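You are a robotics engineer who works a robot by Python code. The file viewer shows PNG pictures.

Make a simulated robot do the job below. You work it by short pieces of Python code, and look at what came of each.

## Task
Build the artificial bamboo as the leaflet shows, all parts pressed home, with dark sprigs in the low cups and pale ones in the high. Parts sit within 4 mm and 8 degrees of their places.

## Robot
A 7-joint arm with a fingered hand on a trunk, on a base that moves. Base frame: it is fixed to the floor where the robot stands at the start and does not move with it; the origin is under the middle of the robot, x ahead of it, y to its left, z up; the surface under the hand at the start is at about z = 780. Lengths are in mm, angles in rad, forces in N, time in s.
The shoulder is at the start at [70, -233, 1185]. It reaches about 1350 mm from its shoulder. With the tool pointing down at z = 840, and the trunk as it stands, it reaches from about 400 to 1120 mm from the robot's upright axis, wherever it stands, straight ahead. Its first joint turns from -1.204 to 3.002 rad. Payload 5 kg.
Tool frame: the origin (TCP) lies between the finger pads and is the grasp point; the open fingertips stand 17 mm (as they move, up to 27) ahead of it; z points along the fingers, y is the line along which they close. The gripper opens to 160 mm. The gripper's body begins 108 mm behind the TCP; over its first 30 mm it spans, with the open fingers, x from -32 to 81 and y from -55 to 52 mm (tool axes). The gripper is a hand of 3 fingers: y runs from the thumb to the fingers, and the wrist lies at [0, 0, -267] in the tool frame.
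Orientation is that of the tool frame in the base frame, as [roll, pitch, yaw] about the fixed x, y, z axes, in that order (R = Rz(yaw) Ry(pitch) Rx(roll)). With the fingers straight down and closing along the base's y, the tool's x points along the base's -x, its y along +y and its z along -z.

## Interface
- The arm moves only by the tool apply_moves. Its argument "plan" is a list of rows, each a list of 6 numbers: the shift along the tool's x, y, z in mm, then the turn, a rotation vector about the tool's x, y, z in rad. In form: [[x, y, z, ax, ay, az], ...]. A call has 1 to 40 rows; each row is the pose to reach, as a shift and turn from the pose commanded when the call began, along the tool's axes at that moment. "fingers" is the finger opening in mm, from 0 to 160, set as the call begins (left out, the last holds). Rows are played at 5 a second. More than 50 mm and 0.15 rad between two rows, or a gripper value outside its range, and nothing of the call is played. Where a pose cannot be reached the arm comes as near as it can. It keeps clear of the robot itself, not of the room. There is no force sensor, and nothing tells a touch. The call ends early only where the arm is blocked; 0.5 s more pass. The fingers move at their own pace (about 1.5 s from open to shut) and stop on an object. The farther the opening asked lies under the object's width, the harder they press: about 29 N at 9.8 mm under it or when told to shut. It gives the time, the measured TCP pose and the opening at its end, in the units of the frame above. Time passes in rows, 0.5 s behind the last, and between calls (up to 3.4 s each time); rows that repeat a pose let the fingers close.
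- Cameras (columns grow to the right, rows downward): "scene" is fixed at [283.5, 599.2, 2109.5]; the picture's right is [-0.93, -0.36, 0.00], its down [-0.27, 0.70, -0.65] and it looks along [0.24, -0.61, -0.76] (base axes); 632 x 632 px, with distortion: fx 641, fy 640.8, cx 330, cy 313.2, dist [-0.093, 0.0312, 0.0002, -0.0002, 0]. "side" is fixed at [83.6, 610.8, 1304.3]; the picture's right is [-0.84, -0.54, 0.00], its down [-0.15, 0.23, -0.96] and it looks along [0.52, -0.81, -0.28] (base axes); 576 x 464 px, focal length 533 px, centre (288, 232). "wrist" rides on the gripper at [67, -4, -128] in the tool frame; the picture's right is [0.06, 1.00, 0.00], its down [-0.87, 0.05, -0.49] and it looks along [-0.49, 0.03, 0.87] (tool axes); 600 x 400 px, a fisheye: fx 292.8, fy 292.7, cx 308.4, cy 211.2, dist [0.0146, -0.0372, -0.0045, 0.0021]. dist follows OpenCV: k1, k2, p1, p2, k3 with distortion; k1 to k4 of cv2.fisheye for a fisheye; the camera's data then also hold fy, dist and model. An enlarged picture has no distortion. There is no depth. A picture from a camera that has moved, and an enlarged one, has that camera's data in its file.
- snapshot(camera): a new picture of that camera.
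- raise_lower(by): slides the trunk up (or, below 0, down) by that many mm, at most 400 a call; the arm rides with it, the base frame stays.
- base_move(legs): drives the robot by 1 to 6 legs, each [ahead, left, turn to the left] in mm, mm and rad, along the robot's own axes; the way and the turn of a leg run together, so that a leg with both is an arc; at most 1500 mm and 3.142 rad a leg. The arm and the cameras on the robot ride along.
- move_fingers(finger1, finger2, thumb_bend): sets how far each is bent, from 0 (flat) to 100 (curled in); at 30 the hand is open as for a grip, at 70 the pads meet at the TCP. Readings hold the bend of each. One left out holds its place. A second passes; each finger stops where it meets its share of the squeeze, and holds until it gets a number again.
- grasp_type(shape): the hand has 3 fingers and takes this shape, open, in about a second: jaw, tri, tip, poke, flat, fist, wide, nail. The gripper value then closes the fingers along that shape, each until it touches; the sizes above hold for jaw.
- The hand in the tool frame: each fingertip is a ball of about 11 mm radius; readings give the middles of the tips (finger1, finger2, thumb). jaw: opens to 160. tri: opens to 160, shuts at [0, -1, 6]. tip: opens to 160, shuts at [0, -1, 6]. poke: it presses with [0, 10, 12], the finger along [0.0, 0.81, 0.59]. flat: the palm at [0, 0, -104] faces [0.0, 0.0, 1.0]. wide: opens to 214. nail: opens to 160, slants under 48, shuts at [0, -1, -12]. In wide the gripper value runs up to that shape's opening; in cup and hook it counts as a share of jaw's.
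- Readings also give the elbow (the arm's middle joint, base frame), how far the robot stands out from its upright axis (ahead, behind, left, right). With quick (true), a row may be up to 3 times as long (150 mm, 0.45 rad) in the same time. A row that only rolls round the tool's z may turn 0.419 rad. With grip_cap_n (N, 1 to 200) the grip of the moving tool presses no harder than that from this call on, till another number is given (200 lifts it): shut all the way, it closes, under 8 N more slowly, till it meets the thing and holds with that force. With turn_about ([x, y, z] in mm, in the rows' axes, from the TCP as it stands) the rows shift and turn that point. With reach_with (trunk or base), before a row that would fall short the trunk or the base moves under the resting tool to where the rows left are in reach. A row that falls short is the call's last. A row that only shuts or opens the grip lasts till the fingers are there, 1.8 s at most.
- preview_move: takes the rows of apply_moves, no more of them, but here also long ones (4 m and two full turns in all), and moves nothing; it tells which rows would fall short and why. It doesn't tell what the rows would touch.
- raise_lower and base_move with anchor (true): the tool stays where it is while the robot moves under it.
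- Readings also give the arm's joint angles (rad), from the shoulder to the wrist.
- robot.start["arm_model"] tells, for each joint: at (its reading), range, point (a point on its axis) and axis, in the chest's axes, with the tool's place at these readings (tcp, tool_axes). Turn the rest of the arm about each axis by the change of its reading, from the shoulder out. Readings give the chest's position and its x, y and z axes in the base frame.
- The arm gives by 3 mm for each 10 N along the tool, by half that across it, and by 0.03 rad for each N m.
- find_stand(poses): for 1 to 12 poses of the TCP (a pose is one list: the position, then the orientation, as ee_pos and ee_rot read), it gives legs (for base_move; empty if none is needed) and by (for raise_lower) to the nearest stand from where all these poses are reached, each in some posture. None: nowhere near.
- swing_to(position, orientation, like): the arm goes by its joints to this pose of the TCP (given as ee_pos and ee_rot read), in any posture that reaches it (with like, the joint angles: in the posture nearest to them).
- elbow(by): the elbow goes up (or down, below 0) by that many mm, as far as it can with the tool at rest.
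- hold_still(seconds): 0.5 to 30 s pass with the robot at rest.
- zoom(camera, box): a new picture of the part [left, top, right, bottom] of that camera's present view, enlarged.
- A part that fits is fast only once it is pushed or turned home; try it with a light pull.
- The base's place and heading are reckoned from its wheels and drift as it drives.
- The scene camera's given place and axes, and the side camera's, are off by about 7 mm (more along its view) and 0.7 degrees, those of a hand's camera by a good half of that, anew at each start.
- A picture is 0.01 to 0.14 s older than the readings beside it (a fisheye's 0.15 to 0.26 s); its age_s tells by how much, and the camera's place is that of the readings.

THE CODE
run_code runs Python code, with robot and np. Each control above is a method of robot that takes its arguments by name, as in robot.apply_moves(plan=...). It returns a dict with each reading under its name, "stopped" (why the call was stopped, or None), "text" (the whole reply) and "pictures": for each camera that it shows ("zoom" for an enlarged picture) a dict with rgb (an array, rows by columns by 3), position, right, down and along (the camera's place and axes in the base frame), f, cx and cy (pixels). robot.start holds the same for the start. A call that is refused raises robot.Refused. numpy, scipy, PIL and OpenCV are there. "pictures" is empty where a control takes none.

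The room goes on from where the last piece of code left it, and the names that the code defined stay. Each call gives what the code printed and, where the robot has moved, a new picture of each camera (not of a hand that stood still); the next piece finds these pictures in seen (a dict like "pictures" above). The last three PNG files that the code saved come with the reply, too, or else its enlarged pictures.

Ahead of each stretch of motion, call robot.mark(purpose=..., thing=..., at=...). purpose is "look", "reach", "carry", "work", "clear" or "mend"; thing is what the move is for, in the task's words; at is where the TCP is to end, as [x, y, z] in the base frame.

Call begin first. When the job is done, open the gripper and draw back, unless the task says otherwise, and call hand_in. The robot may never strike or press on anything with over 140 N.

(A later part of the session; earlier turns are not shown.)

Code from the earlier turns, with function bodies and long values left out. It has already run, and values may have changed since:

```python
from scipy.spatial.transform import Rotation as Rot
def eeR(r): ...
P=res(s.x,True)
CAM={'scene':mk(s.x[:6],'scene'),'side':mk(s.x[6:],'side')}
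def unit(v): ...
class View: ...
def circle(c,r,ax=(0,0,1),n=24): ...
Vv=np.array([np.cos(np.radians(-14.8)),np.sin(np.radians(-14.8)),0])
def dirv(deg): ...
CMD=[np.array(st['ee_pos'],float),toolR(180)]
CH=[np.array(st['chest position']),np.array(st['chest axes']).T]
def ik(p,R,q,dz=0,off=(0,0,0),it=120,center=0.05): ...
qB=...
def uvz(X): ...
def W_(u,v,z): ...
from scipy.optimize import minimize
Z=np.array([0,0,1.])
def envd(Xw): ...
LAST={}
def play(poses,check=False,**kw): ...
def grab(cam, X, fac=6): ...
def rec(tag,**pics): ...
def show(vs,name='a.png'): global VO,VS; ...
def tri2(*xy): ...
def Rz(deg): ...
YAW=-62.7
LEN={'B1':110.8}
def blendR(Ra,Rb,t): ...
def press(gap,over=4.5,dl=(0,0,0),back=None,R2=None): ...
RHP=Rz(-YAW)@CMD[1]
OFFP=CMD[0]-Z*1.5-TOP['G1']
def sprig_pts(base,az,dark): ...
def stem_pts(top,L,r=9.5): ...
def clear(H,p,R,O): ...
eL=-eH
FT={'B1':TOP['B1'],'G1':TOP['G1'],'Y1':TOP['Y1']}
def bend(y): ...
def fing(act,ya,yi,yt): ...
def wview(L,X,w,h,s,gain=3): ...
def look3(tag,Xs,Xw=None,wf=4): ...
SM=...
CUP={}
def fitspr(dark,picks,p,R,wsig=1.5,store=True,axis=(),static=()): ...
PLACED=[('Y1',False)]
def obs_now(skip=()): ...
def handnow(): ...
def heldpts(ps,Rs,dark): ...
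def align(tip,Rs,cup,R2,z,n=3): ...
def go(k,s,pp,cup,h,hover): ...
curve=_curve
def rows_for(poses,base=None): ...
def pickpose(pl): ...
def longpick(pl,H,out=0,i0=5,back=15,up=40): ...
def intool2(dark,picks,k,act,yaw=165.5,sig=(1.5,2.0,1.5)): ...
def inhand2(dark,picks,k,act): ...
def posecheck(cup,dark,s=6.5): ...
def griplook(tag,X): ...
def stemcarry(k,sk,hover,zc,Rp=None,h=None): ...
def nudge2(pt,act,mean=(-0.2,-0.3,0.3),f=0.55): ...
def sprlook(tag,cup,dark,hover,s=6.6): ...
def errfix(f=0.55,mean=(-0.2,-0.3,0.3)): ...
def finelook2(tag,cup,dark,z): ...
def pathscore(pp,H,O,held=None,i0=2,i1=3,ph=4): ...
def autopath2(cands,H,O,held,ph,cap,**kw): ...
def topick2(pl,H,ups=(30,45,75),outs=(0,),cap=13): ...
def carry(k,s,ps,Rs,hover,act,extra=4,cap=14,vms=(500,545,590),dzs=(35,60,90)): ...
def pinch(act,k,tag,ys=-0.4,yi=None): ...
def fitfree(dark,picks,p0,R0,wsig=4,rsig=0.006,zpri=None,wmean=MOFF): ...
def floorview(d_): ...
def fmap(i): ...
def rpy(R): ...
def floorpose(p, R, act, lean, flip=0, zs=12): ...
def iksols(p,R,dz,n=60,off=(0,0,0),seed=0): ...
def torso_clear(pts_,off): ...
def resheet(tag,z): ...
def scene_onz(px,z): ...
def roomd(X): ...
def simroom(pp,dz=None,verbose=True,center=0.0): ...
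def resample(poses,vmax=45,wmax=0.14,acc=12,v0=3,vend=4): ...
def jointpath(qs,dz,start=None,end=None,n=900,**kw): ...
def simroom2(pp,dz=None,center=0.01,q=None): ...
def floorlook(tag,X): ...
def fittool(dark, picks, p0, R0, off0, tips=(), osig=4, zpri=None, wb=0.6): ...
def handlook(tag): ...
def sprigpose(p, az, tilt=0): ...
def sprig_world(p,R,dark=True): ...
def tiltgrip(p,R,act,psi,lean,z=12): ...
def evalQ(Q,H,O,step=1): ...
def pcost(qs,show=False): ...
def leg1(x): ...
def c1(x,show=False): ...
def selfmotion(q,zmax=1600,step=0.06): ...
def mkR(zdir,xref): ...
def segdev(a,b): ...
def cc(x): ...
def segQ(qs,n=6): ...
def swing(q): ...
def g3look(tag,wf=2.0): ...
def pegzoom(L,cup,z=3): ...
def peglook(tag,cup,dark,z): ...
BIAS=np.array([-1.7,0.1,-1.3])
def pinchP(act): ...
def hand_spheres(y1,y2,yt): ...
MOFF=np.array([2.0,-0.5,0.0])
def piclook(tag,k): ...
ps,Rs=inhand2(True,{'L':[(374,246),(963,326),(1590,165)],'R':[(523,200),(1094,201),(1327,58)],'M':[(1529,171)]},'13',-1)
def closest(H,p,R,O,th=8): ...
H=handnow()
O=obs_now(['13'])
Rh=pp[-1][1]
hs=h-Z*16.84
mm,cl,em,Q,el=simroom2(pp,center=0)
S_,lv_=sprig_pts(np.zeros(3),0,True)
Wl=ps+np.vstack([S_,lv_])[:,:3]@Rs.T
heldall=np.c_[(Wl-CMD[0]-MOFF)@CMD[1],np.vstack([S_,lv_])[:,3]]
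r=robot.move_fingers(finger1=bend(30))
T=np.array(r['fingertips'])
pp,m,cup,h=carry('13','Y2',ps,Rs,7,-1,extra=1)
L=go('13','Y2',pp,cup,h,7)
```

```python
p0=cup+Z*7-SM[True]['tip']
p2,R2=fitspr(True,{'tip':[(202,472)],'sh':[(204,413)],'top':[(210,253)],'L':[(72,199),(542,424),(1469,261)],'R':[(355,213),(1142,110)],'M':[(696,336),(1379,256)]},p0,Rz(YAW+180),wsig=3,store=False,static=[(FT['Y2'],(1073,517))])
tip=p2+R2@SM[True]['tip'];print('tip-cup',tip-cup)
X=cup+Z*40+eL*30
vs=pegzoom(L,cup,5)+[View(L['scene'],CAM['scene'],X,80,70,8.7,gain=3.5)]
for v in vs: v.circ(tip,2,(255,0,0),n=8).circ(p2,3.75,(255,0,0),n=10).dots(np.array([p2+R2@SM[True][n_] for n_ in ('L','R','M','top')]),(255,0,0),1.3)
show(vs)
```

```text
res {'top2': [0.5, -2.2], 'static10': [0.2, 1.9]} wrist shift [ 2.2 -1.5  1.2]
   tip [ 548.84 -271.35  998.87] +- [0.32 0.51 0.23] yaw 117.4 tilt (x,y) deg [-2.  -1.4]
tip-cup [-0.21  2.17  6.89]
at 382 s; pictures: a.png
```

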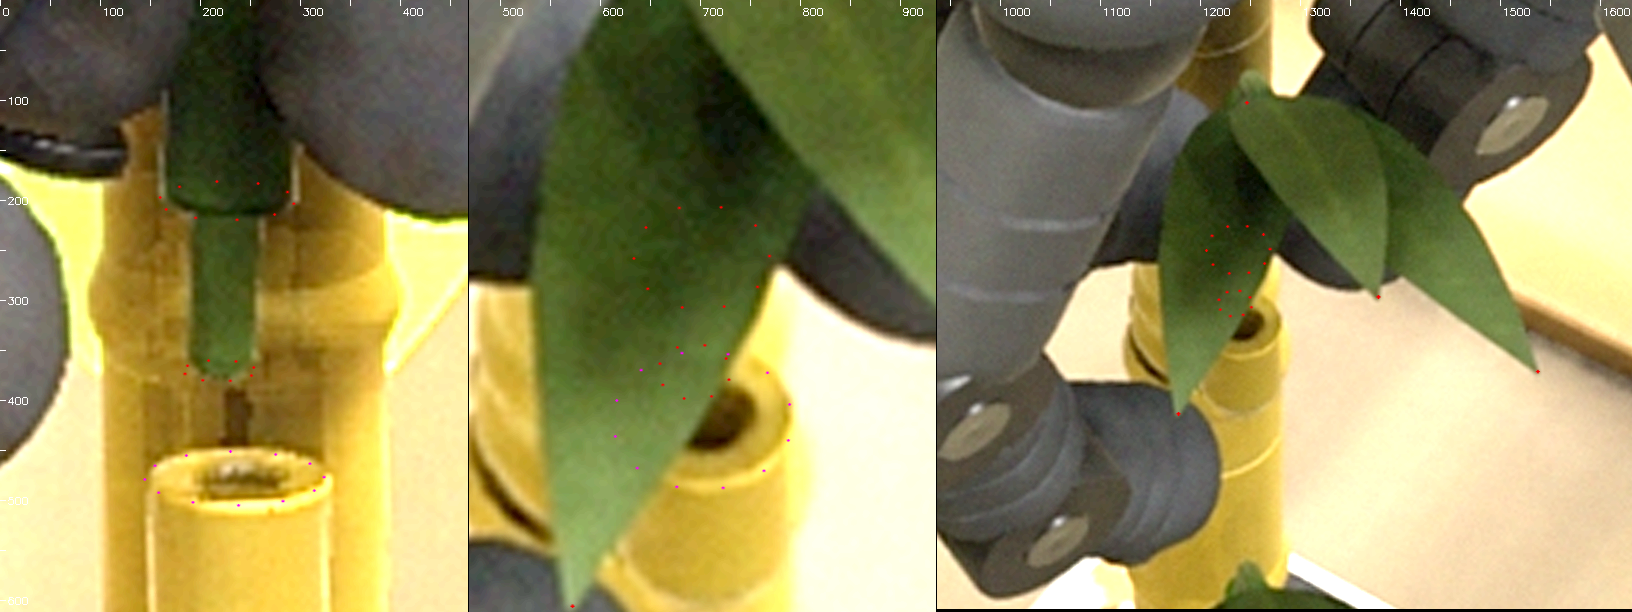

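```python
cup=cup+np.array([-0.2,-0.1,-0.2]);CUP['Y2',True]=cup
r=play(align(tip,R2,cup,Rz(YAW+180),2.0,3));print(r['fingertips'])
L=peglook('al13',cup,True,2.0)
```

```text
t 383.4 pos [540.5, -266.4, 1016.4] -cmd [-0.1  1.4  0.1] mrad [ 0. -2.  2.] gap 29.3 q [ 2.18  0.56 -2.17  2.2  -1.26  0.17  1.92] elbow [ 424.  438. 1553.] chest z 1291.7 
[[14.8, 31.0, 6.8], [-15.6, 7.5, 4.1], [-0.2, -12.0, 4.2]]
at 383 s; pictures: scene, wrist, side, a.png
```

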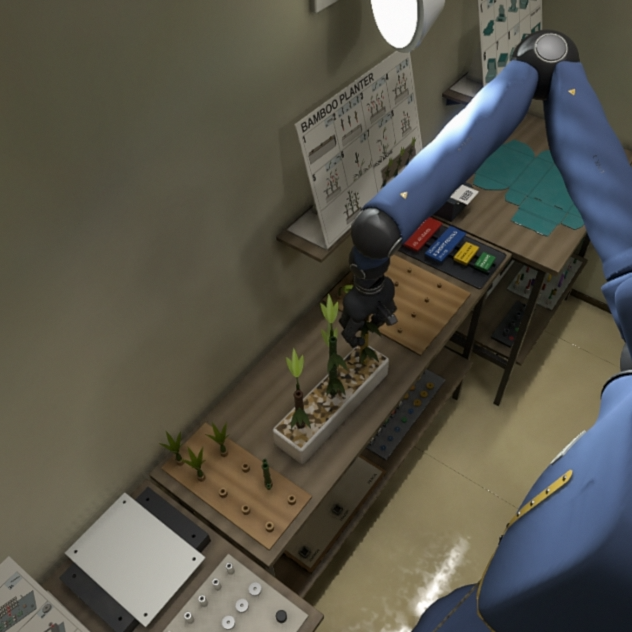

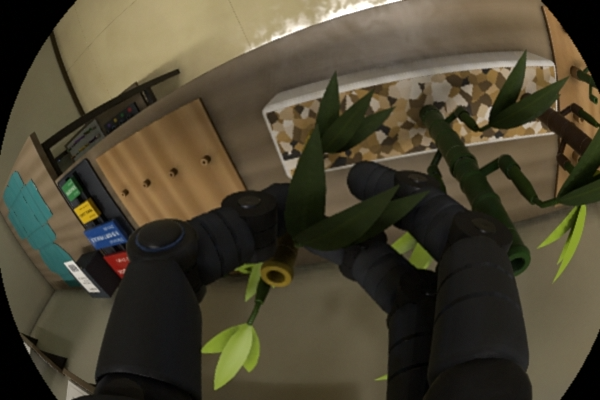

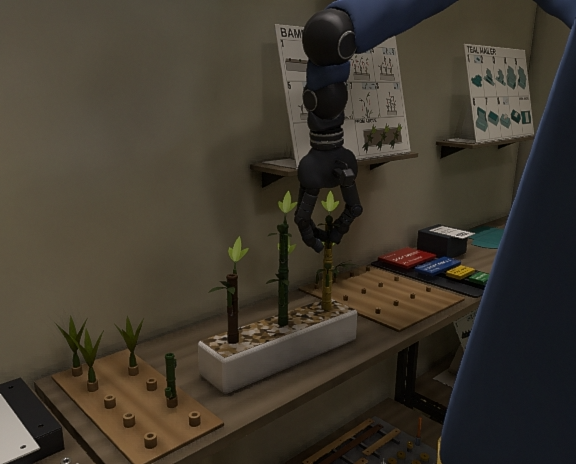

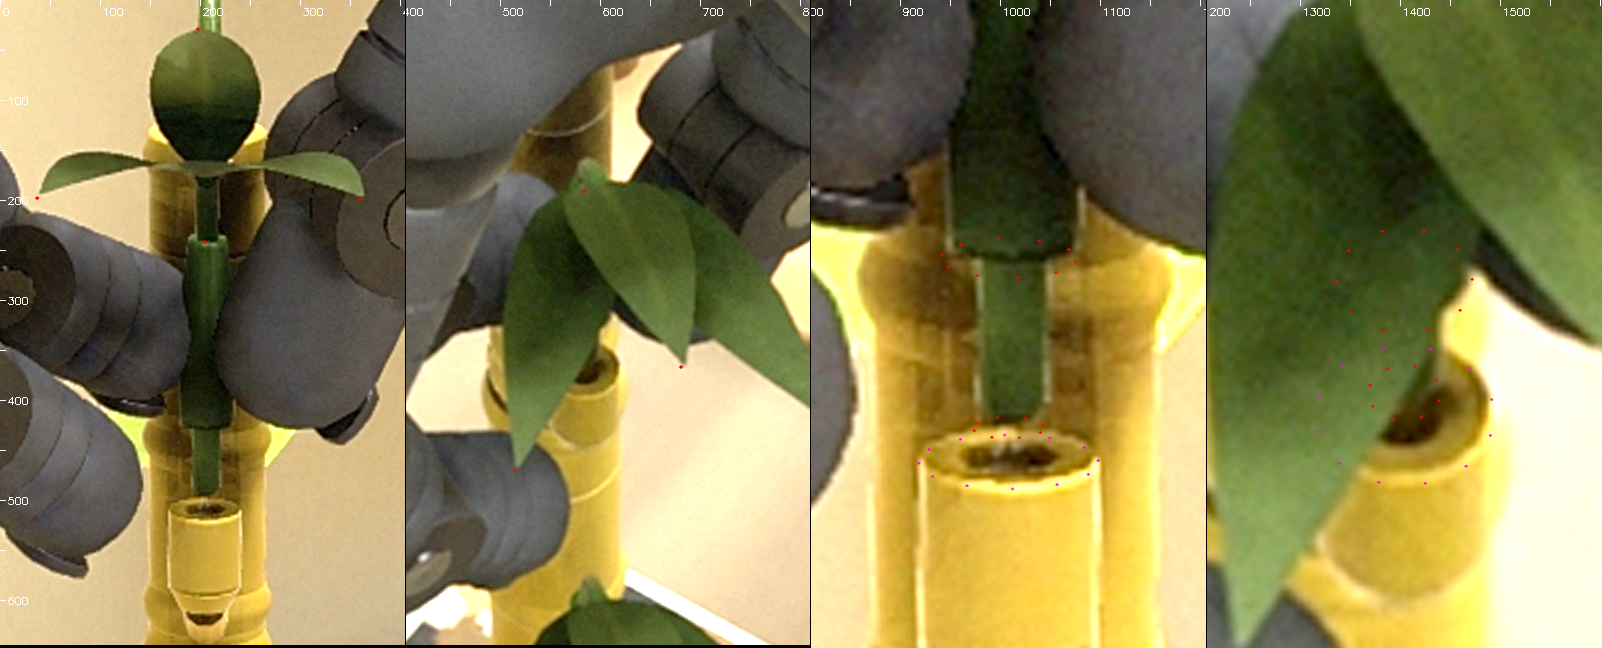

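```python
c=CMD[0].copy()+np.array([0.25,0.15,0]);R=CMD[1]
r=play([(c-Z*z,R) for z in (1.8,3.6,5.5,7.4)]);print(r['fingertips'])
L=peglook('in13',cup,True,-4.8)
```

```text
t 384.7 pos [541.4, -266.6, 1008.0] -cmd [ 0.5  1.1 -0.9] mrad [ 0. -2.  2.] gap 29.3 q [ 2.17  0.56 -2.19  2.2  -1.25  0.16  1.92] elbow [ 416.  444. 1555.] chest z 1291.9 
[[14.8, 31.0, 6.8], [-15.6, 7.5, 4.1], [-0.2, -12.0, 4.2]]
at 385 s; pictures: scene, wrist, side, a.png
```

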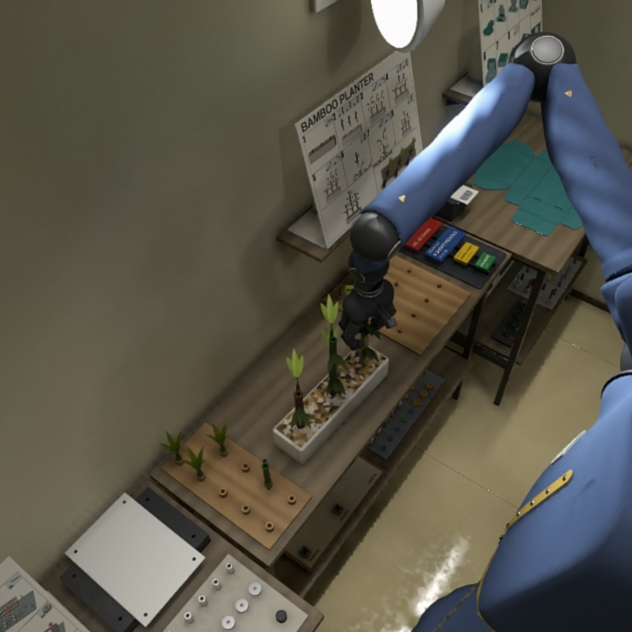

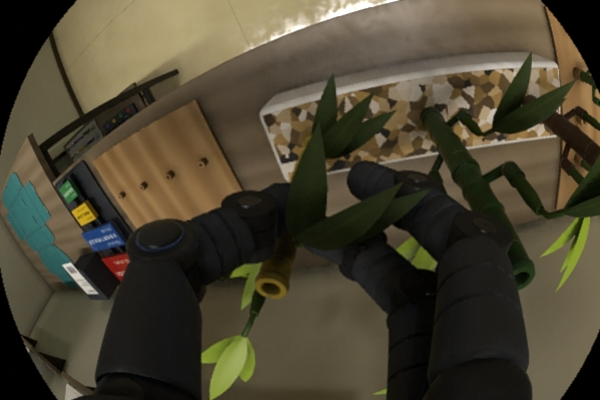

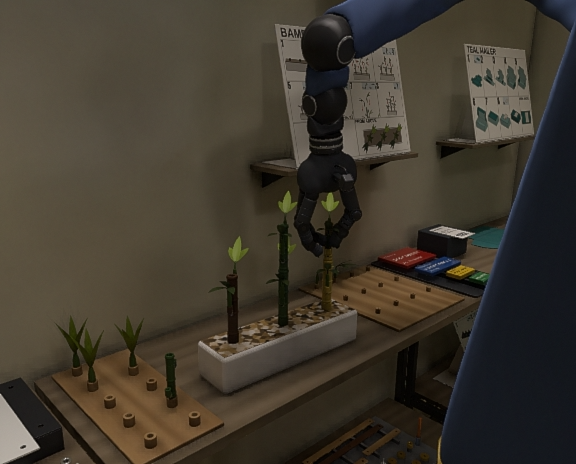

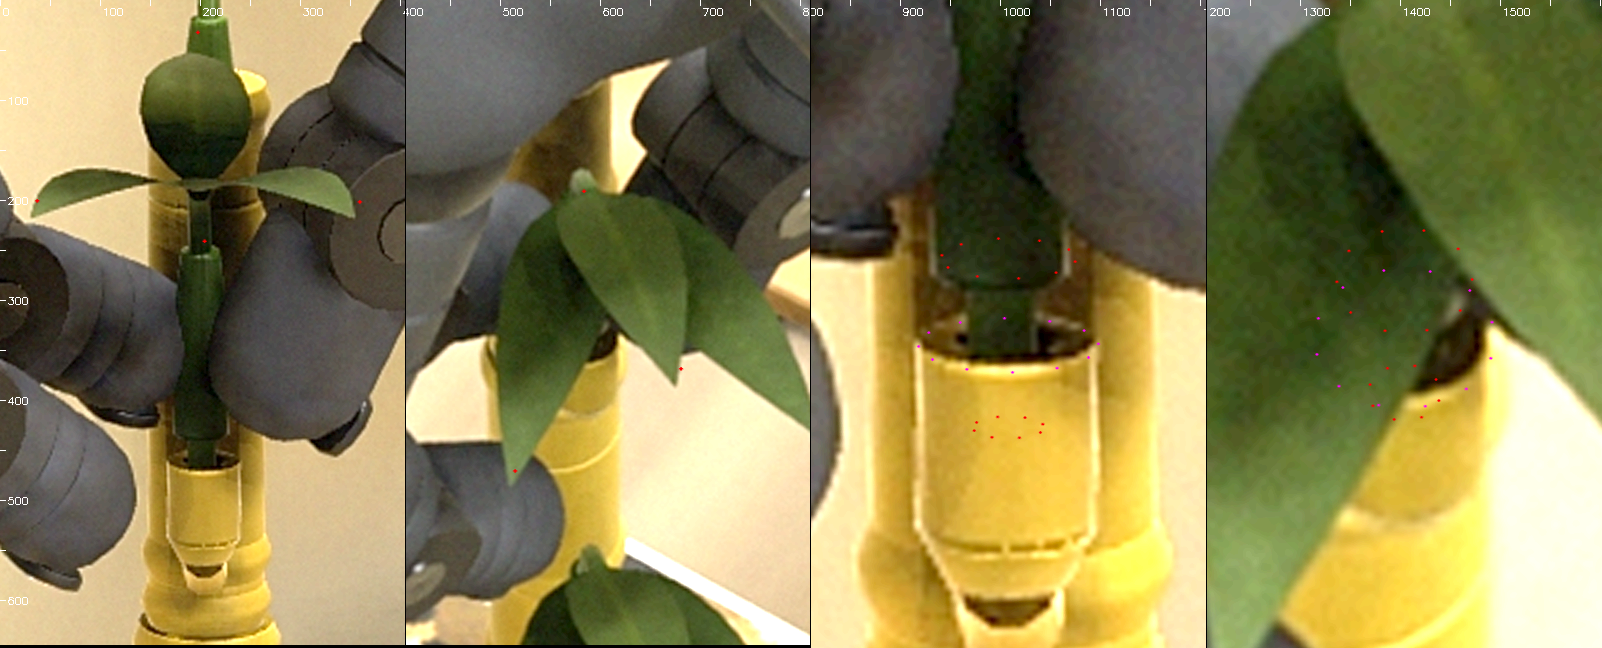

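```python
robot.mark(purpose='work',thing='dark sprig',at=[float(x) for x in CMD[0]-Z*4])
r=press(3.9,over=4.2,dl=np.array([-0.3,-0.55,0]),back=1.0);print(r['fingertips'])
L=peglook('pr13',cup,True,-9.84)
```

```text
t 386.5 pos [539.3, -268.3, 1004.6] -cmd [-1.3 -0.1 -1.4] mrad [ 1. -0.  2.] gap 29.0 q [ 2.16  0.56 -2.19  2.2  -1.25  0.15  1.92] elbow [ 419.  442. 1549.] chest z 1291.6 
[[14.8, 31.0, 6.8], [-14.5, 9.0, 2.4], [0.3, -10.1, 6.6]]
at 386 s; pictures: scene, wrist, side, a.png
```

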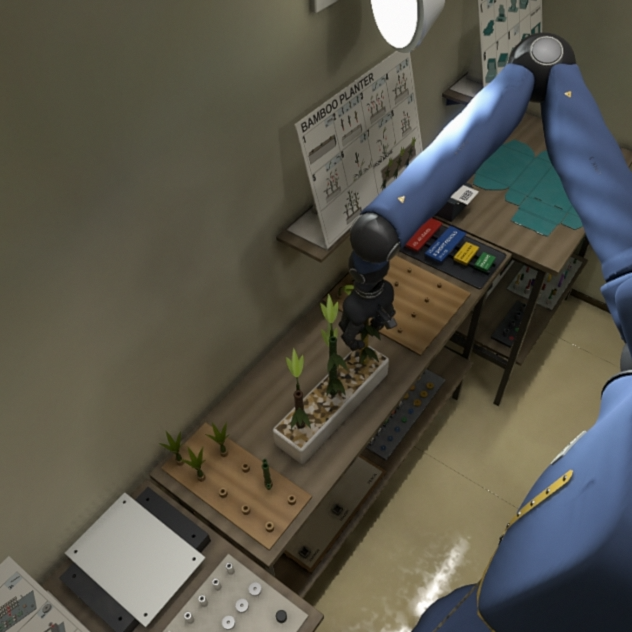

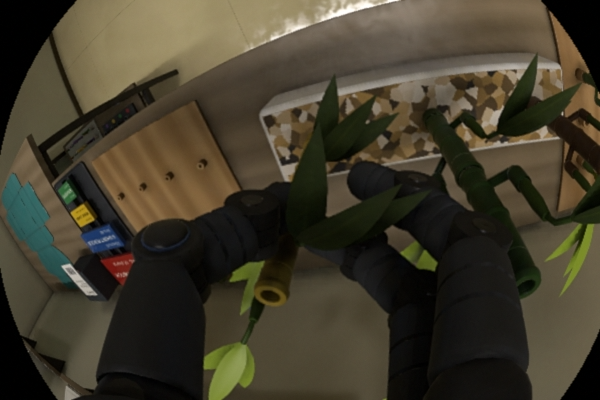

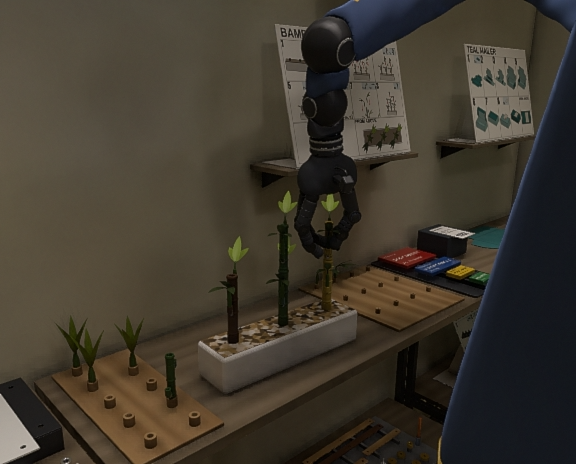

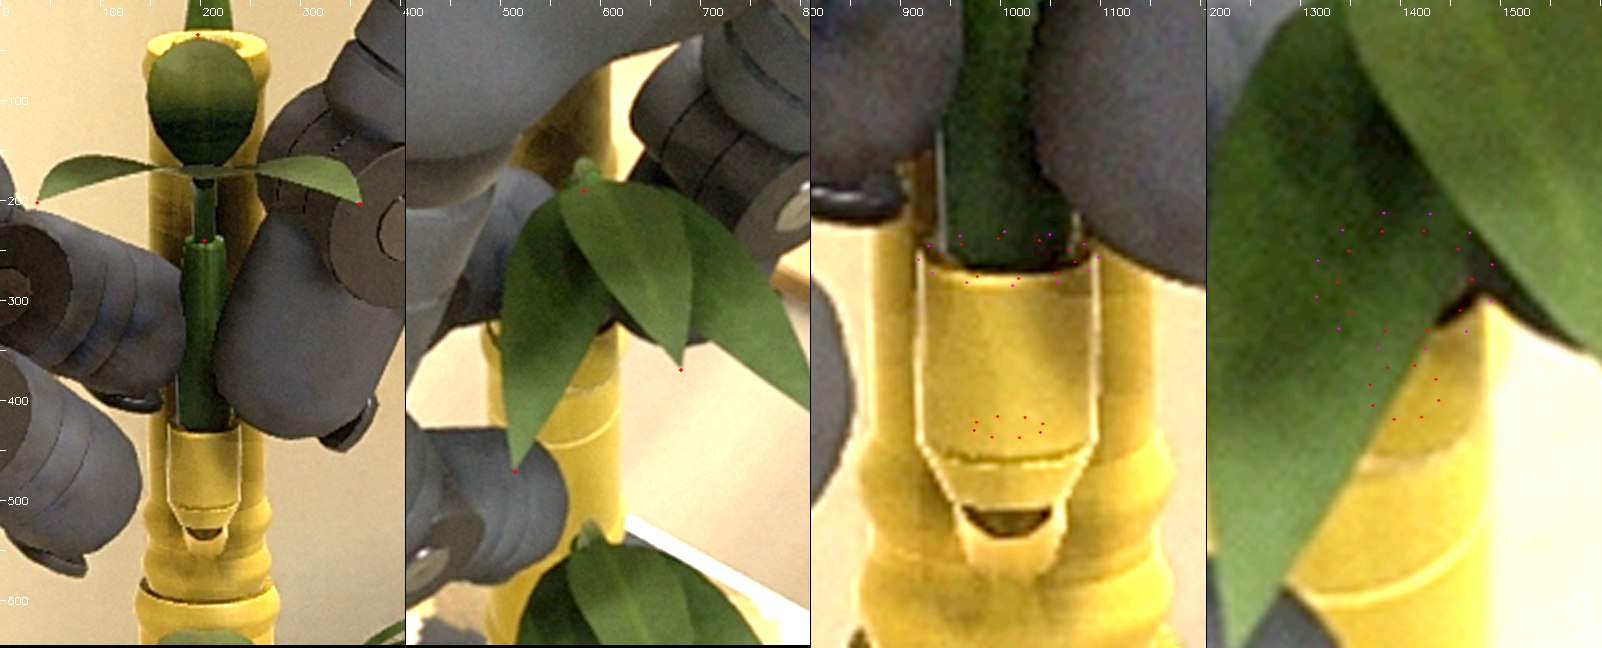

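```python
O=obs_now();print(closest(hand_spheres(31,18,19.5),CMD[0]+MOFF,CMD[1],O,9))
robot.mark(purpose='clear',thing='dark sprig',at=[float(x) for x in CMD[0]+Z*60])
fing(-1,18,None,18)
L=peglook('rel13',cup,True,-9.84)
```

```text
[(6, 5.5, [46.0, 88.0, 55.0], 9.0), (16, 8.2, [57.0, 67.0, 56.0], 3.75)]
tips [[14.8, 31.0, 6.8], [-15.0, 18.0, 6.0], [-0.2, -20.2, 3.9]] [60.0, 66.0, 66.0] 37.9 None
at 387 s; pictures: scene, wrist, side, a.png
```

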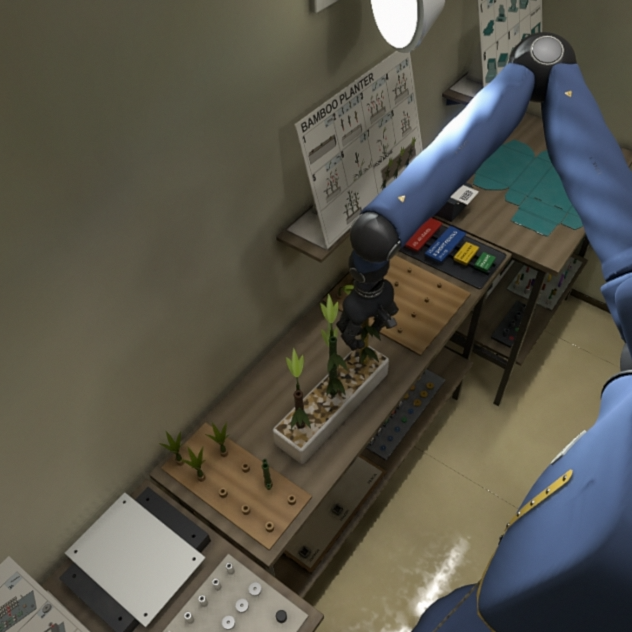

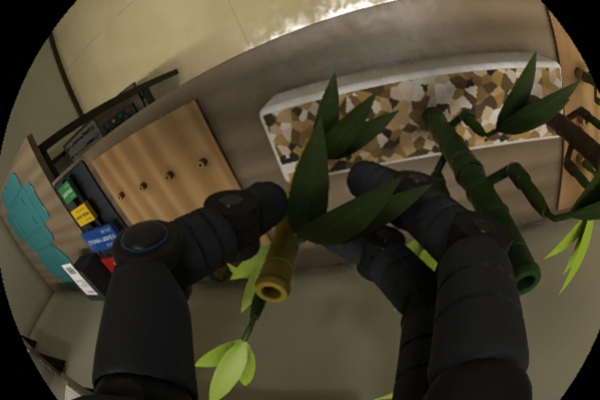

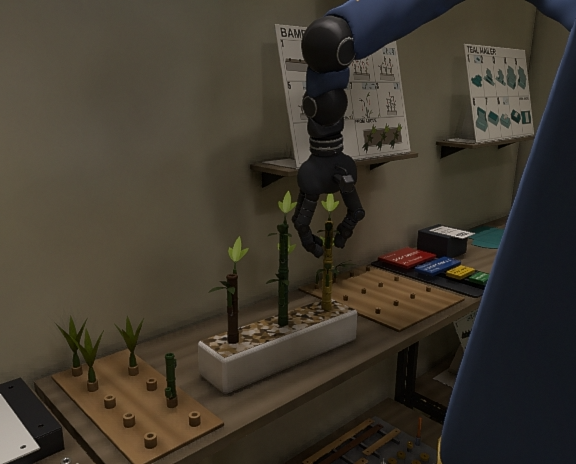

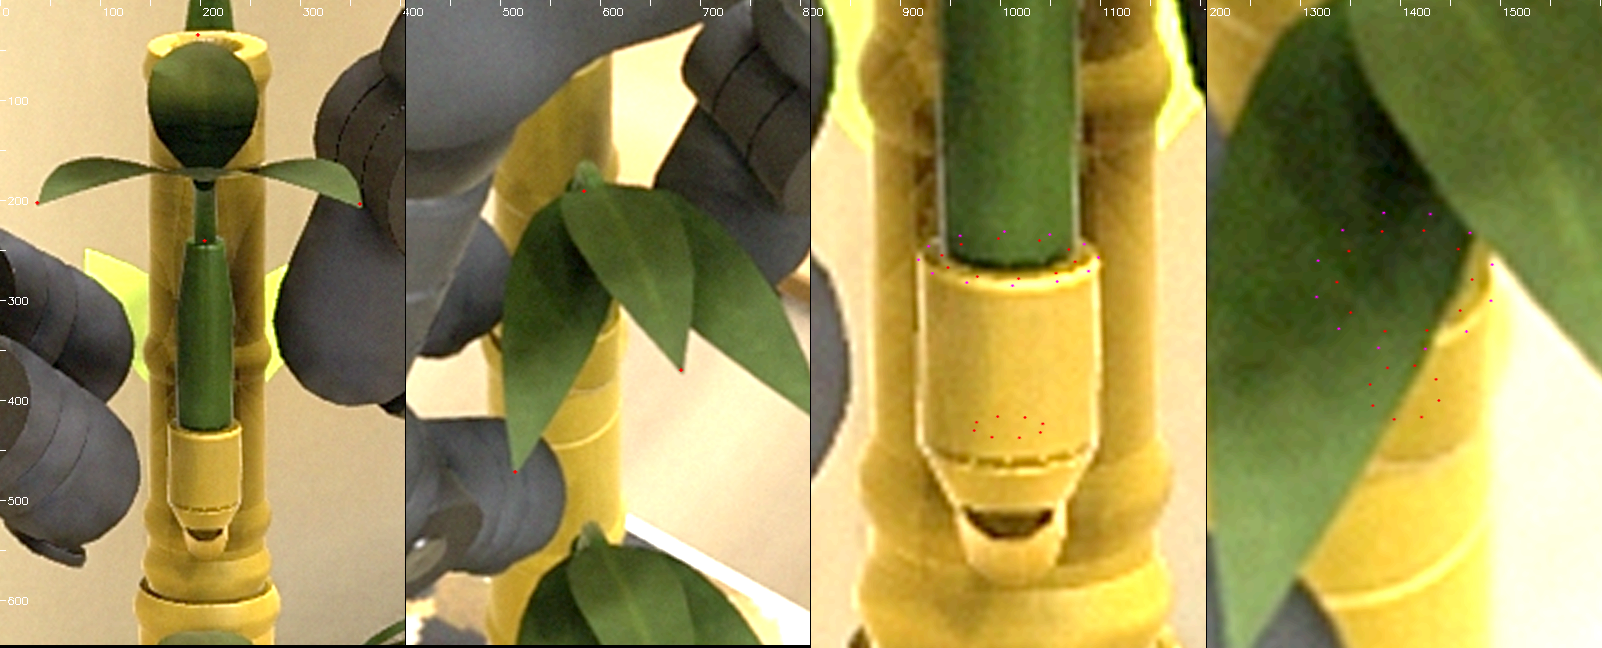

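```python
PLACED.append(('Y2',1))
X=P['G3']-Z*42
L=rec('G3m',side=grab('side',X,6),scene=grab('scene',X,6))
vs=[View(L['side'],CAM['side'],X,50,104,8.5,gain=3.3),View(L['scene'],CAM['scene'],X,50,104,8.5,gain=3.3)]
for v in vs: v.circ(P['G3'],5.5,(255,0,255),n=12).circ(P['G3l'],5,(255,0,255),n=10).circ(P['G3h'],5,(255,0,255),n=10)
X=FT['G2'];L2=rec('G2top',side=grab('side',X,6),scene=grab('scene',X,6))
v2=[View(L2['side'],CAM['side'],X-Z*8,24,50,16,gain=3.3),View(L2['scene'],CAM['scene'],X-Z*8,24,50,16,gain=3.3)]
for v in v2: v.circ(FT['G2'],5.5,(255,0,255),n=12)
show(vs+v2)
print(LEN,OFFP,RHP)
```

```text
{'B1': 110.8, 'G1': np.float64(97.0006879606442), 'Y1': 91.0, 'G2': np.float64(86.39090215914007), 'Y2': np.float64(78.7008057574983), 'G3': np.float64(76.54862355709292)} [-4.4  -5.56 -7.56] [[-0.88 -0.47 -0.06]
 [-0.47  0.88  0.1 ]
 [ 0.01  0.11 -0.99]]
at 387 s; pictures: a.png
```

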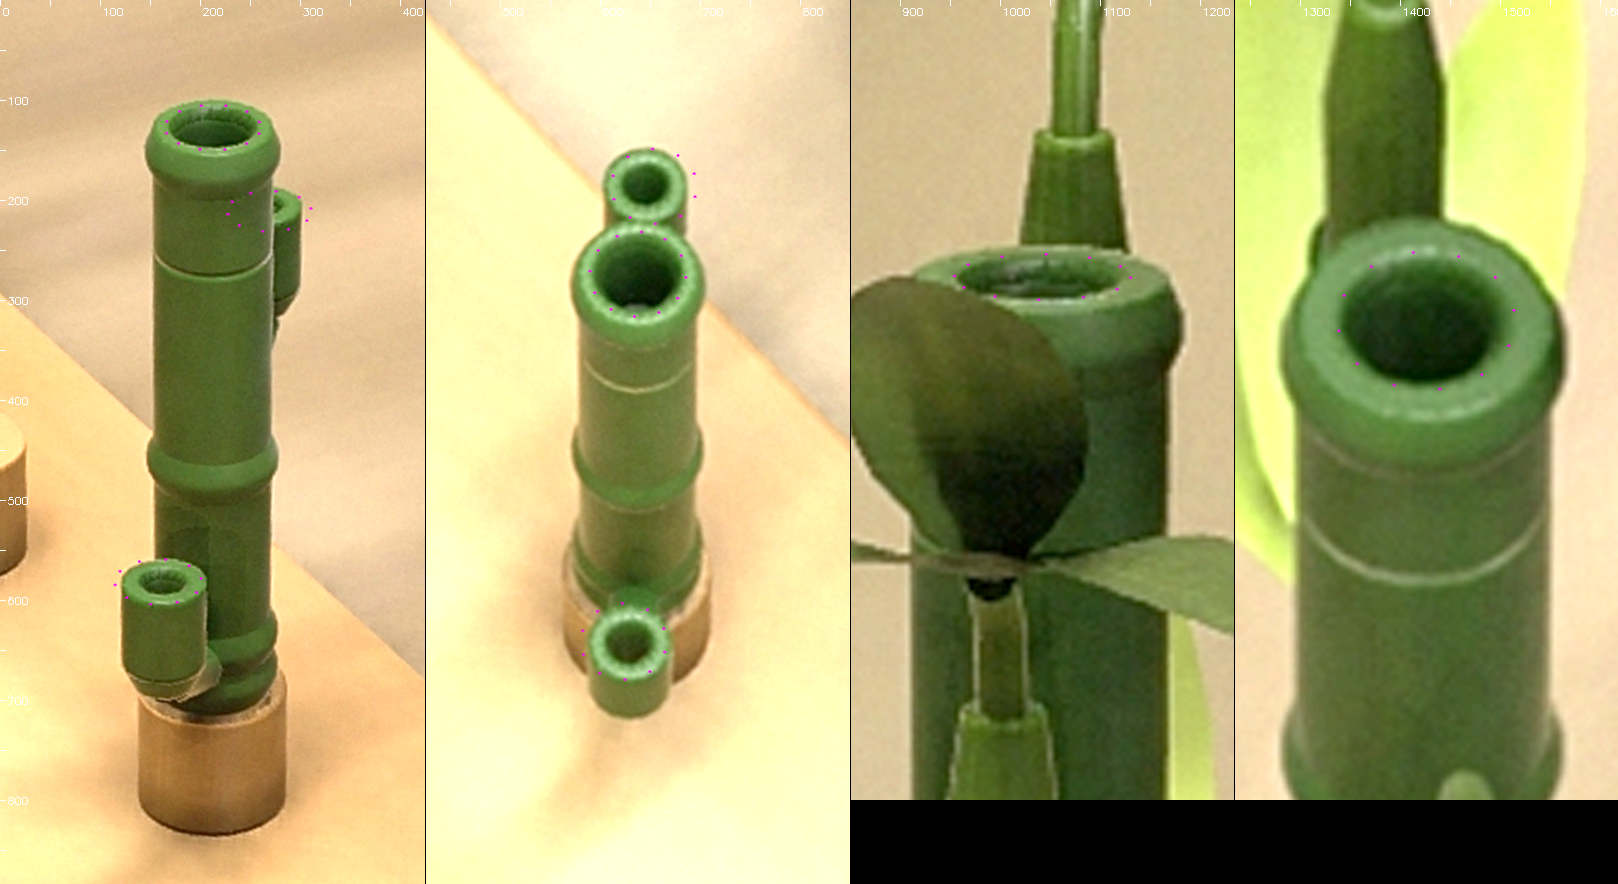

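```python
top=tri2((213,126),(638,274));lo=tri2((165,581),(629,641));hi=tri2((260,208),(645,185));g2=tri2((1041,277),(1426,320))
d=hi-lo;yawG=np.degrees(np.arctan2(d[1],d[0]));print('yaw',yawG,'top-lo',top-lo,'hi-top',hi-top,'G2',g2-FT['G2'])
P['G3'],P['G3l'],P['G3h']=top,lo,hi
dz=LAST['r']['chest position'][2]-CH[0][2]
def stemR(act,naz,lean,dy=30):
    nt=unit([15*act,dy,1.4]);zt=unit(np.array([0,0,1.])-nt*nt[2]);A=np.array([nt,zt,np.cross(nt,zt)]).T
    n=dirv(naz);z=-(np.cos(np.radians(lean))*Z+np.sin(np.radians(lean))*dirv(naz+90));B=np.array([n,z,np.cross(n,z)]).T
    return B@A.T
MG=np.array([4.4,-1.3,-0.5])
O=obs_now(['G3']);own=stem_pts(top,LEN['G3'],7.3)
for naz in (15,27,40):
  for lean in (0,8):
    Rg=stemR(-1,naz,lean);g=top-Z*11-Rg@(pinchP(-1)+[0,0,1])-MG
    S=iksols(g,Rg,dz,n=14);q=min(S,key=lambda s:np.abs(s[0]-qB).sum()) if S else None
    Rh=Rz(YAW-yawG-8*-1)@Rg;hs=FT['G3']-Z*11-Rh@pinchP(-1)-MOFF;S2=iksols(hs,Rh,dz,n=14);q2=min(S2,key=lambda s:np.abs(s[0]-qB).sum()) if S2 else None
    Ho=hand_spheres(40,24,25)
    print(naz,lean,'pick',q[0].round(2),round(q[1],2),round(clear(Ho,g+MG,Rg,O)),round(clear(Ho,g+MG,Rg,own),1),'place',q2[0].round(2),round(q2[1],2),round(clear(Ho,hs+MOFF,Rh,O)),round((envd(hs+Ho[:,:3]@Rh.T)-Ho[:,3]).min()))
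```

```text
tri [652.12  57.83 882.94] res mm [0.02, 0.02]
   tri [639.59  77.59 835.55] res mm [0.11, 0.1]
   tri [665.49  37.21 859.08] res mm [0.04, 0.04]
   tri [ 594.54 -185.71 1053.06] res mm [0.04, 0.04]
yaw -57.32705813505748 top-lo [ 12.53 -19.76  47.39] hi-top [ 13.37 -20.62 -23.85] G2 [ 0.04 -0.01 -0.04]
15 0 pick [ 1.82  0.09 -2.    1.83 -1.1   0.1   2.3 ] 0.37 14 9.0 place [ 2.38  0.47 -2.24  2.08 -0.99  0.47  2.05] 0.33 55 163
15 8 pick [ 1.87 -0.02 -2.06  1.82 -1.14  0.1   2.37] 0.32 24 8.9 place [ 2.42  0.38 -2.26  2.11 -1.02  0.4   2.11] 0.3 55 164
27 0 pick [ 1.82  0.1  -2.01  1.84 -1.09  0.1   2.09] 0.38 10 9.0 place [ 2.38  0.48 -2.25  2.08 -0.98  0.47  1.84] 0.32 52 155
27 8 pick [ 1.87  0.   -2.06  1.85 -1.13  0.06  2.17] 0.34 17 8.9 place [ 2.42  0.41 -2.26  2.13 -1.01  0.38  1.9 ] 0.31 50 158
40 0 pick [ 1.82  0.11 -2.01  1.84 -1.08  0.11  1.86] 0.38 11 9.0 place [ 2.12  0.6  -1.87  2.06 -1.34  0.39  1.54] 0.13 48 142
40 8 pick [ 1.86  0.03 -2.05  1.87 -1.12  0.02  1.95] 0.35 12 8.9 place [ 2.42  0.44 -2.26  2.14 -0.99  0.36  1.67] 0.31 46 149
at 387 s; pictures: none, as the robot has not moved
```

```python
Rg=stemR(-1,18,8);g=top-Z*11.5-Rg@(pinchP(-1)+[0,0,1])-MG
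H=hand_spheres(26,25,26);O=np.vstack([obs_now(['G3']),[np.r_[np.array(c_),32] for c_ in ((863,82,880),(799,98,880),(780,25,880))]])
c=CMD[0].copy();R=CMD[1];cands=[]
for up in (50,70):
  for out in (np.zeros(3),eL*6,-R[:,2]*[1,1,0]*60,-Vv*12):
    for zc in (1100,1125):
        for vm in (545,585,615):
            way=[(c+Z*up+out,R),(W_(85,vm,zc),blendR(R,Rg,0.2)),(W_(-70,vm,zc-5),blendR(R,Rg,0.7)),(np.r_[g[:2]+[-12,12],1010],Rg),(g+Z*45,Rg),(g,Rg)]
            cands.append((way,[30,50,70,50,20]))
pp,m=autopath2(cands,H,O,None,0,14,v0=4,vend=3)
mm,cl,em,Q,el=simroom2(pp,center=0);print(len(pp),round(mm,2),round(cl),Q[-1].round(2))
print([round(clear(H,p+MOFF,R_,O),1) for p,R_ in [(c,R)]+pp],'own',[round(clear(H,p+MG,R_,own),1) for p,R_ in pp[-5:]])
print([(uvz(p).round().tolist()) for p,_ in pp[::2]])
```

```text
rows 19 hand -2.3 at 2 env 124 at 3
19 0.18 52 [ 1.89 -0.02 -2.08  1.83 -1.11  0.1   2.33]
[3.1, 3.2, 0.9, 2.6, 4.8, 12.1, 28.4, 33.7, 25.9, 30.0, 46.5, 37.3, 29.3, 30.9, 24.9, 11.4, 5.8, 14.6, 20.2, 22.6] own [50.5, 27.0, 13.3, 9.9, 9.9]
[[119.0, 590.0, 1016.0], [104.0, 594.0, 1066.0], [69.0, 614.0, 1098.0], [-5.0, 615.0, 1097.0], [-92.0, 610.0, 1080.0], [-171.0, 599.0, 1043.0], [-225.0, 592.0, 1005.0], [-230.0, 599.0, 942.0], [-228.0, 603.0, 894.0], [-228.0, 603.0, 874.0]]
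at 387 s; pictures: none, as the robot has not moved
```

```python
On=O[np.linalg.norm(O[:,:3]-c,axis=1)<260]
for nm,H_ in (('now',handnow()),('26',hand_spheres(26,25,26)),('22',hand_spheres(22,22,23))):
    res_=[]
    for dx in np.arange(-24,25,4):
        for dy in np.arange(-28,25,4):
            cl_=[clear(H_,c+MOFF+np.array([dx,dy,70.])*t,R,On) for t in (0.15,0.3,0.45,0.6,0.8,1)]
            res_.append((min(cl_),dx,dy,np.round(cl_,1).tolist()))
    res_.sort(key=lambda a:-a[0]);print(nm,round(clear(H_,c+MOFF,R,On),1),closest(H_,c+MOFF,R,On,9))
    for r_ in res_[:3]: print('  ',r_[1:])
print(closest(H,pp[15][0]+MOFF,pp[15][1],O,12))
```

```text
now 5.5 [(6, 5.5, [46.0, 88.0, 55.0], 9.0), (10, 6.9, [0.0, 0.0, 8.0], 3.75), (16, 8.2, [57.0, 67.0, 56.0], 3.75), (20, 8.2, [0.0, 0.0, 13.0], 3.75)]
   (np.int64(8), np.int64(24), [4.8, 2.3, 4.1, 3.6, 7.3, 9.9])
   (np.int64(8), np.int64(20), [5.0, 1.9, 4.5, 3.1, 7.5, 9.0])
   (np.int64(8), np.int64(16), [5.3, 1.5, 3.8, 2.1, 7.3, 8.1])
26 3.1 [(6, 8.4, [46.0, 88.0, 55.0], 9.0), (16, 3.1, [57.0, 67.0, 61.0], 3.75), (17, 7.4, [58.0, 46.0, 80.0], 0.3)]
   (np.int64(8), np.int64(24), [1.5, 0.2, 3.6, -0.4, 4.2, 8.7])
   (np.int64(12), np.int64(24), [1.0, -0.9, 3.0, 1.7, 1.1, 6.2])
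   (np.int64(12), np.int64(20), [1.4, -1.2, 2.8, 0.9, 0.5, 4.6])
22 5.2 [(16, 5.2, [57.0, 67.0, 61.0], 3.75), (17, 8.1, [58.0, 46.0, 80.0], 0.3)]
   (np.int64(16), np.int64(24), [2.5, -1.4, 2.4, 0.6, -0.9, 3.8])
   (np.int64(16), np.int64(20), [2.5, -1.6, 2.0, 0.5, -1.2, 2.5])
   (np.int64(12), np.int64(24), [2.9, -0.3, 2.2, -1.7, 2.2, 6.2])
[(26, 5.8, [57.0, 287.0, -11.0], 0.3)]
at 387 s; pictures: none, as the robot has not moved
```

```python
def clearfast(H,p,R,O):
    C=p+H[:,:3]@R.T;D=np.sqrt(np.maximum((C*C).sum(1)[:,None]+(O[:,:3]**2).sum(1)[None]-2*C@O[:,:3].T,0));return (D-H[:,3:4]-O[None,:,3]).min()
def optlift(H,O,c,R,zs=(22,48,78),x0=None,cap=12,n=4,wt=0.01):
    def poses(x):
        x=x.reshape(-1,5);W=[(c,R)]+[(c+np.array([a[0],a[1],z]),Rot.from_rotvec(np.radians(a[2:5])).as_matrix()@R) for a,z in zip(x,zs)];return W
    def cl(x):
        W=poses(x);return np.array([clearfast(H,a[0]+(b[0]-a[0])*t+MOFF,blendR(a[1],b[1],t),O) for a,b in zip(W,W[1:]) for t in np.linspace(0,1,n+1)[1:]])
    def f(x):
        d=np.diff(np.vstack([np.zeros(5),x.reshape(-1,5)]),axis=0);return (np.maximum(0,cap-cl(x))**3).sum()*0.05+wt*(d**2).sum()+wt*(np.diff(d,axis=0)**2).sum()
    s=minimize(f,np.zeros(5*len(zs)) if x0 is None else x0,method='L-BFGS-B',options=dict(maxfun=1500,eps=0.05))
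    print(round(s.fun,1),s.x.reshape(-1,5).round(1).tolist(),cl(s.x).round(1));return poses(s.x)[1:],s.fun
On=O[np.linalg.norm(O[:,:3]-c,axis=1)<190];print(len(On))
WL={}
for nm,H_ in (('now',handnow()),('26',hand_spheres(26,25,26))):
    WL[nm]=optlift(H_,On,c,R,x0=np.array([0,0,5,-5,0,-3,0,9,-9,0,-10,0,10,-10,0.]))
```

```text
839
23.8 [[2.4, -1.0, -3.0, -17.2, -5.5], [8.4, 1.9, -2.1, -24.8, -15.0], [15.1, 2.9, 3.5, -24.8, -20.5]] [ 7.3  7.8  8.3  9.7  8.9  9.2 11.  10.7 10.9 12.5 15.5 17.8]
29.3 [[4.7, -0.7, -9.4, -32.6, -8.3], [9.2, -0.9, -15.3, -44.8, -17.7], [10.0, -1.6, -18.3, -50.0, -24.3]] [ 7.2  9.1 10.7 10.3  9.9 10.2 11.  12.4 14.3 13.8 15.7 19.6]
at 387 s; pictures: none, as the robot has not moved
```

```python
H=handnow();lift=[(c+np.array(d_),Rot.from_rotvec(np.radians(a_)).as_matrix()@R) for d_,a_ in (((2,-1,22),(-2,-14,-4)),((6,1.5,48),(-1,-20,-11)),((10,4,78),(2,-20,-15)))]
cands=[];gh=g+Z*34
for zc in (1110,1130):
    for vm in (585,610):
        for ox,oy in ((0,25),(10,40),(25,25),(15,15)):
            way=lift+[(W_(60,vm,zc),blendR(lift[-1][1],Rg,0.35)),(W_(-90,vm,zc-15),blendR(lift[-1][1],Rg,0.8)),(np.r_[g[:2]+[ox,oy],1010],Rg),(gh+Z*25+np.array([ox,oy,0])*0.15,Rg),(gh,Rg)]
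            cands.append((way,[10,12,20,50,70,50,15]))
best=None
for way,rad in cands:
    pq=curve(way,rad=rad,v0=4,vend=3,wmax=0.14);cl_=[clear(H,p+MOFF,R_,O) for p,R_ in pq];sc=min(min(cl_[6:]),20)*1.5-len(pq)
    if best is None or sc>best[0]: best=(sc,pq,cl_)
pp=best[1];mm,cl,em,Q,el=simroom2(pp,center=0);print(len(pp),round(mm,2),round(cl),em,Q[-1].round(2),Q[:,3].max());print(np.round(best[2],1))
fine=[(a[0]+(b[0]-a[0])*t,blendR(a[1],b[1],t)) for a,b in zip([(c,R)]+pp[:-1],pp) for t in (0.33,0.67,1)]
print(np.round([clear(H,p+MOFF,R_,O) for p,R_ in fine],0))
print(robot.preview_move(plan=rows_for(pp))['text'])
```

```text
25 0.16 86 7.804654921735504e-13 [ 1.94 -0.02 -2.07  1.85 -1.11  0.15  2.34] 2.3534074260525264
[ 6.3  7.5  8.   9.4  8.3  6.7 11.1 12.  21.5 27.1 41.1 59.2 52.3 45.1 55.1 72.8 55.9 57.1 63.3 61.  43.5 22.4  8.7  8.3 10.8]
[ 6.  6.  6.  7.  7.  8.  7.  7.  8.  9.  9.  9. 10.  9.  8.  7.  6.  7.  8.  9. 11. 11. 11. 12. 14. 18. 21. 23. 26. 27. 29. 34. 41. 46. 52. 59. 57. 58. 52. 47. 44. 45. 47. 51. 55. 60. 67. 73. 68.
 61. 56. 54. 54. 57. 58. 60. 63. 63. 62. 61. 55. 50. 44. 36. 30. 22. 17. 12.  9.  8.  8.  8.  9. 10. 11.]
every row is in reach
fingertips at the last pose, as now bent (base frame): [[653.0, 98.0, 899.0], [665.0, 68.0, 904.0], [627.0, 52.0, 904.0]]
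at 387 s; pictures: scene, wrist, side
```

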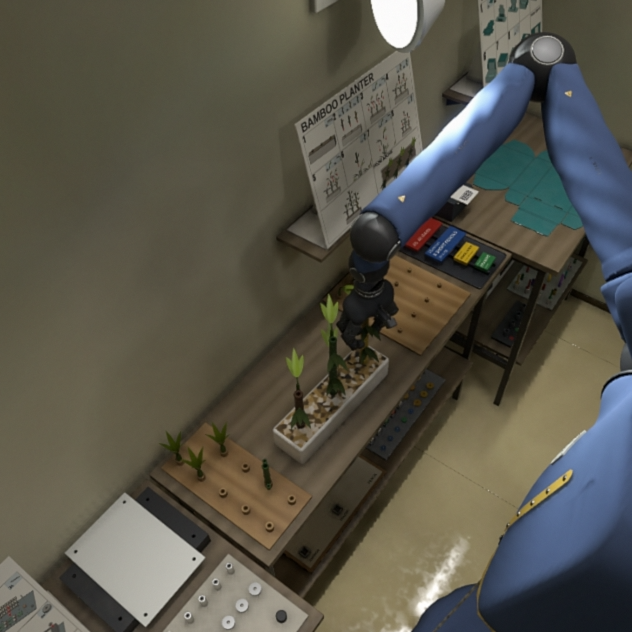

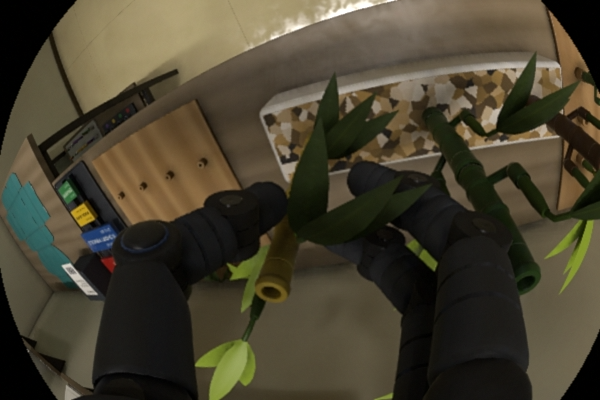

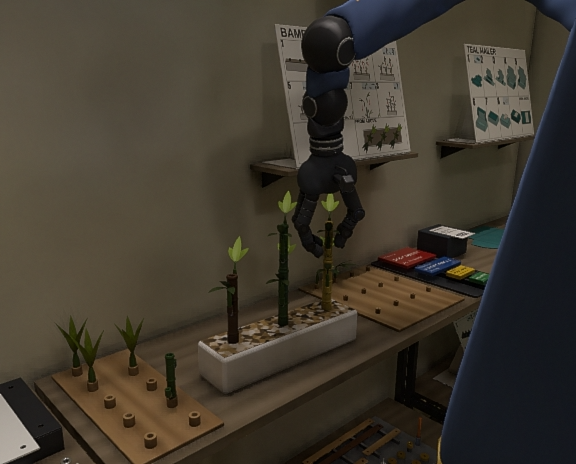

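```python
Ho=hand_spheres(26,25,26);Hc=hand_spheres(26,15,15)
for naz in (0,18,35,50,65):
  for lean in (0,8,16,22):
    Rg_=stemR(-1,naz,lean);g_=top-Z*11.5-Rg_@(pinchP(-1)+[0,0,1])-MG
    a=min(clearfast(Ho,g_+MG+Z*z,Rg_,O) for z in (0,15,30,45,60,80,100));b=clearfast(Ho,g_+MG,Rg_,own)
    q,e,m_,_=ik(g_,Rg_,np.array([1.9,0,-2.07,1.85,-1.11,0.15,2.3]),dz,it=30,center=0.02)
    Rh=Rz(YAW-yawG+8)@Rg_;hs=FT['G3']-Z*11.5-Rh@pinchP(-1)-MOFF;q2,e2,m2,_=ik(hs,Rh,np.array([2.4,0.4,-2.25,2.1,-1,0.4,2]),dz,it=30,center=0.02)
    print(naz,lean,'pick',round(a),round(b,1),q[6].round(2),round(m_,2),'place',round(clearfast(Ho,hs+MOFF,Rh,O)),round((envd(hs+Ho[:,:3]@Rh.T)-Ho[:,3]).min()),round(m2,2))
```

```text
0 0 pick 14 9.9 2.57 0.37 place 51 157 0.38
0 8 pick 20 9.9 2.61 0.3 place 51 157 0.34
0 16 pick 28 9.9 2.63 0.24 place 50 157 0.3
0 22 pick 32 9.9 2.64 0.18 place 49 157 0.27
18 0 pick -4 9.9 2.26 0.4 place 54 161 0.4
18 8 pick 2 9.9 2.32 0.34 place 52 163 0.36
18 16 pick 10 9.9 2.38 0.28 place 49 165 0.33
18 22 pick 16 9.9 2.42 0.2 place 47 165 0.3
35 0 pick -6 9.9 1.97 0.44 place 49 147 0.39
35 8 pick -8 9.9 2.04 0.38 place 49 152 0.38
35 16 pick -6 9.9 2.13 0.31 place 46 155 0.32
35 22 pick -1 9.9 2.19 0.24 place 44 157 0.29
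50 0 pick 3 9.9 1.7 0.47 place 44 131 0.37
50 8 pick 0 9.9 1.79 0.42 place 44 140 0.36
50 16 pick -5 9.9 1.88 0.35 place 45 146 0.29
50 22 pick -7 9.9 1.96 0.29 place 43 148 0.24
65 0 pick 15 9.5 1.44 0.47 place 40 118 0.35
65 8 pick 8 9.9 1.52 0.45 place 40 126 0.36
65 16 pick 5 9.9 1.61 0.4 place 41 134 0.28
65 22 pick 1 9.9 1.69 0.36 place 41 139 0.22
at 387 s; pictures: none, as the robot has not moved
```

```python
Rg=stemR(-1,3,10);g=top-Z*11.5-Rg@(pinchP(-1)+[0,0,1])-MG;gh=g+Z*32
best=None
for zc in (1110,1130):
    for vm in (585,610):
        for ox,oy in ((0,25),(0,10),(-10,20)):
            way=lift+[(W_(60,vm,zc),blendR(lift[-1][1],Rg,0.35)),(W_(-90,vm,zc-15),blendR(lift[-1][1],Rg,0.8)),(np.r_[g[:2]+[ox,oy],1010],Rg),(gh+Z*25+np.array([ox,oy,0])*0.15,Rg),(gh,Rg)]
            pq=curve(way,rad=[10,12,20,50,70,50,15],v0=4,vend=3,wmax=0.14);cl_=[clearfast(H,p+MOFF,R_,O) for p,R_ in pq];sc=min(min(cl_[9:]),20)*1.5-len(pq)
            if best is None or sc>best[0]: best=(sc,pq,cl_)
pp=best[1];mm,cl,em,Q,el=simroom2(pp,center=0);print(len(pp),round(mm,2),round(cl),em,Q[-1].round(2));print(np.round(best[2],1))
assert min(best[2])>5.5
robot.mark(purpose='reach',thing='small green stem',at=[float(x) for x in g])
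r=play(pp,check=True)
def toplook(tag,X,wf=3):
    r=LAST['r'];L=look3(tag,X,X,wf)
    vs=[View(L['side'],CAM['side'],X,84,100,6.5,gain=3.3),View(L['scene'],CAM['scene'],X,84,100,6.5,gain=3.3),wview(L,X,84,100,6.5,3)]
    for t in np.array(r['ee_pos'])+MG+(np.array(r['fingertips'])+BIAS)@eeR(r).T:
        for v_ in vs[:2]: v_.dots(circle(t,10,t-v_.C[0],14),(255,0,255),0.8)
    show(vs);return L
L=toplook('G3hov',top-Z*12)
```

```text
24 0.16 82 9.734893076366444e-13 [ 1.94 -0.06 -2.08  1.8  -1.15  0.2   2.58]
[ 6.2  7.5  8.   9.4  8.6  6.6 10.9 12.  23.1 34.4 49.7 53.  47.3 33.4 46.6 69.1 44.5 43.2 43.9 36.3 29.1 22.  23.3 25.5]
t 392.8 pos [643.3, 69.3, 907.6] -cmd [0.  1.5 1.6] mrad [ 2. -2.  3.] gap 37.9 q [ 1.96 -0.07 -2.09  1.82 -1.13  0.2   2.6 ] elbow [  78.  549. 1494.] chest z 1294.0
at 393 s; pictures: scene, wrist, side, a.png
```

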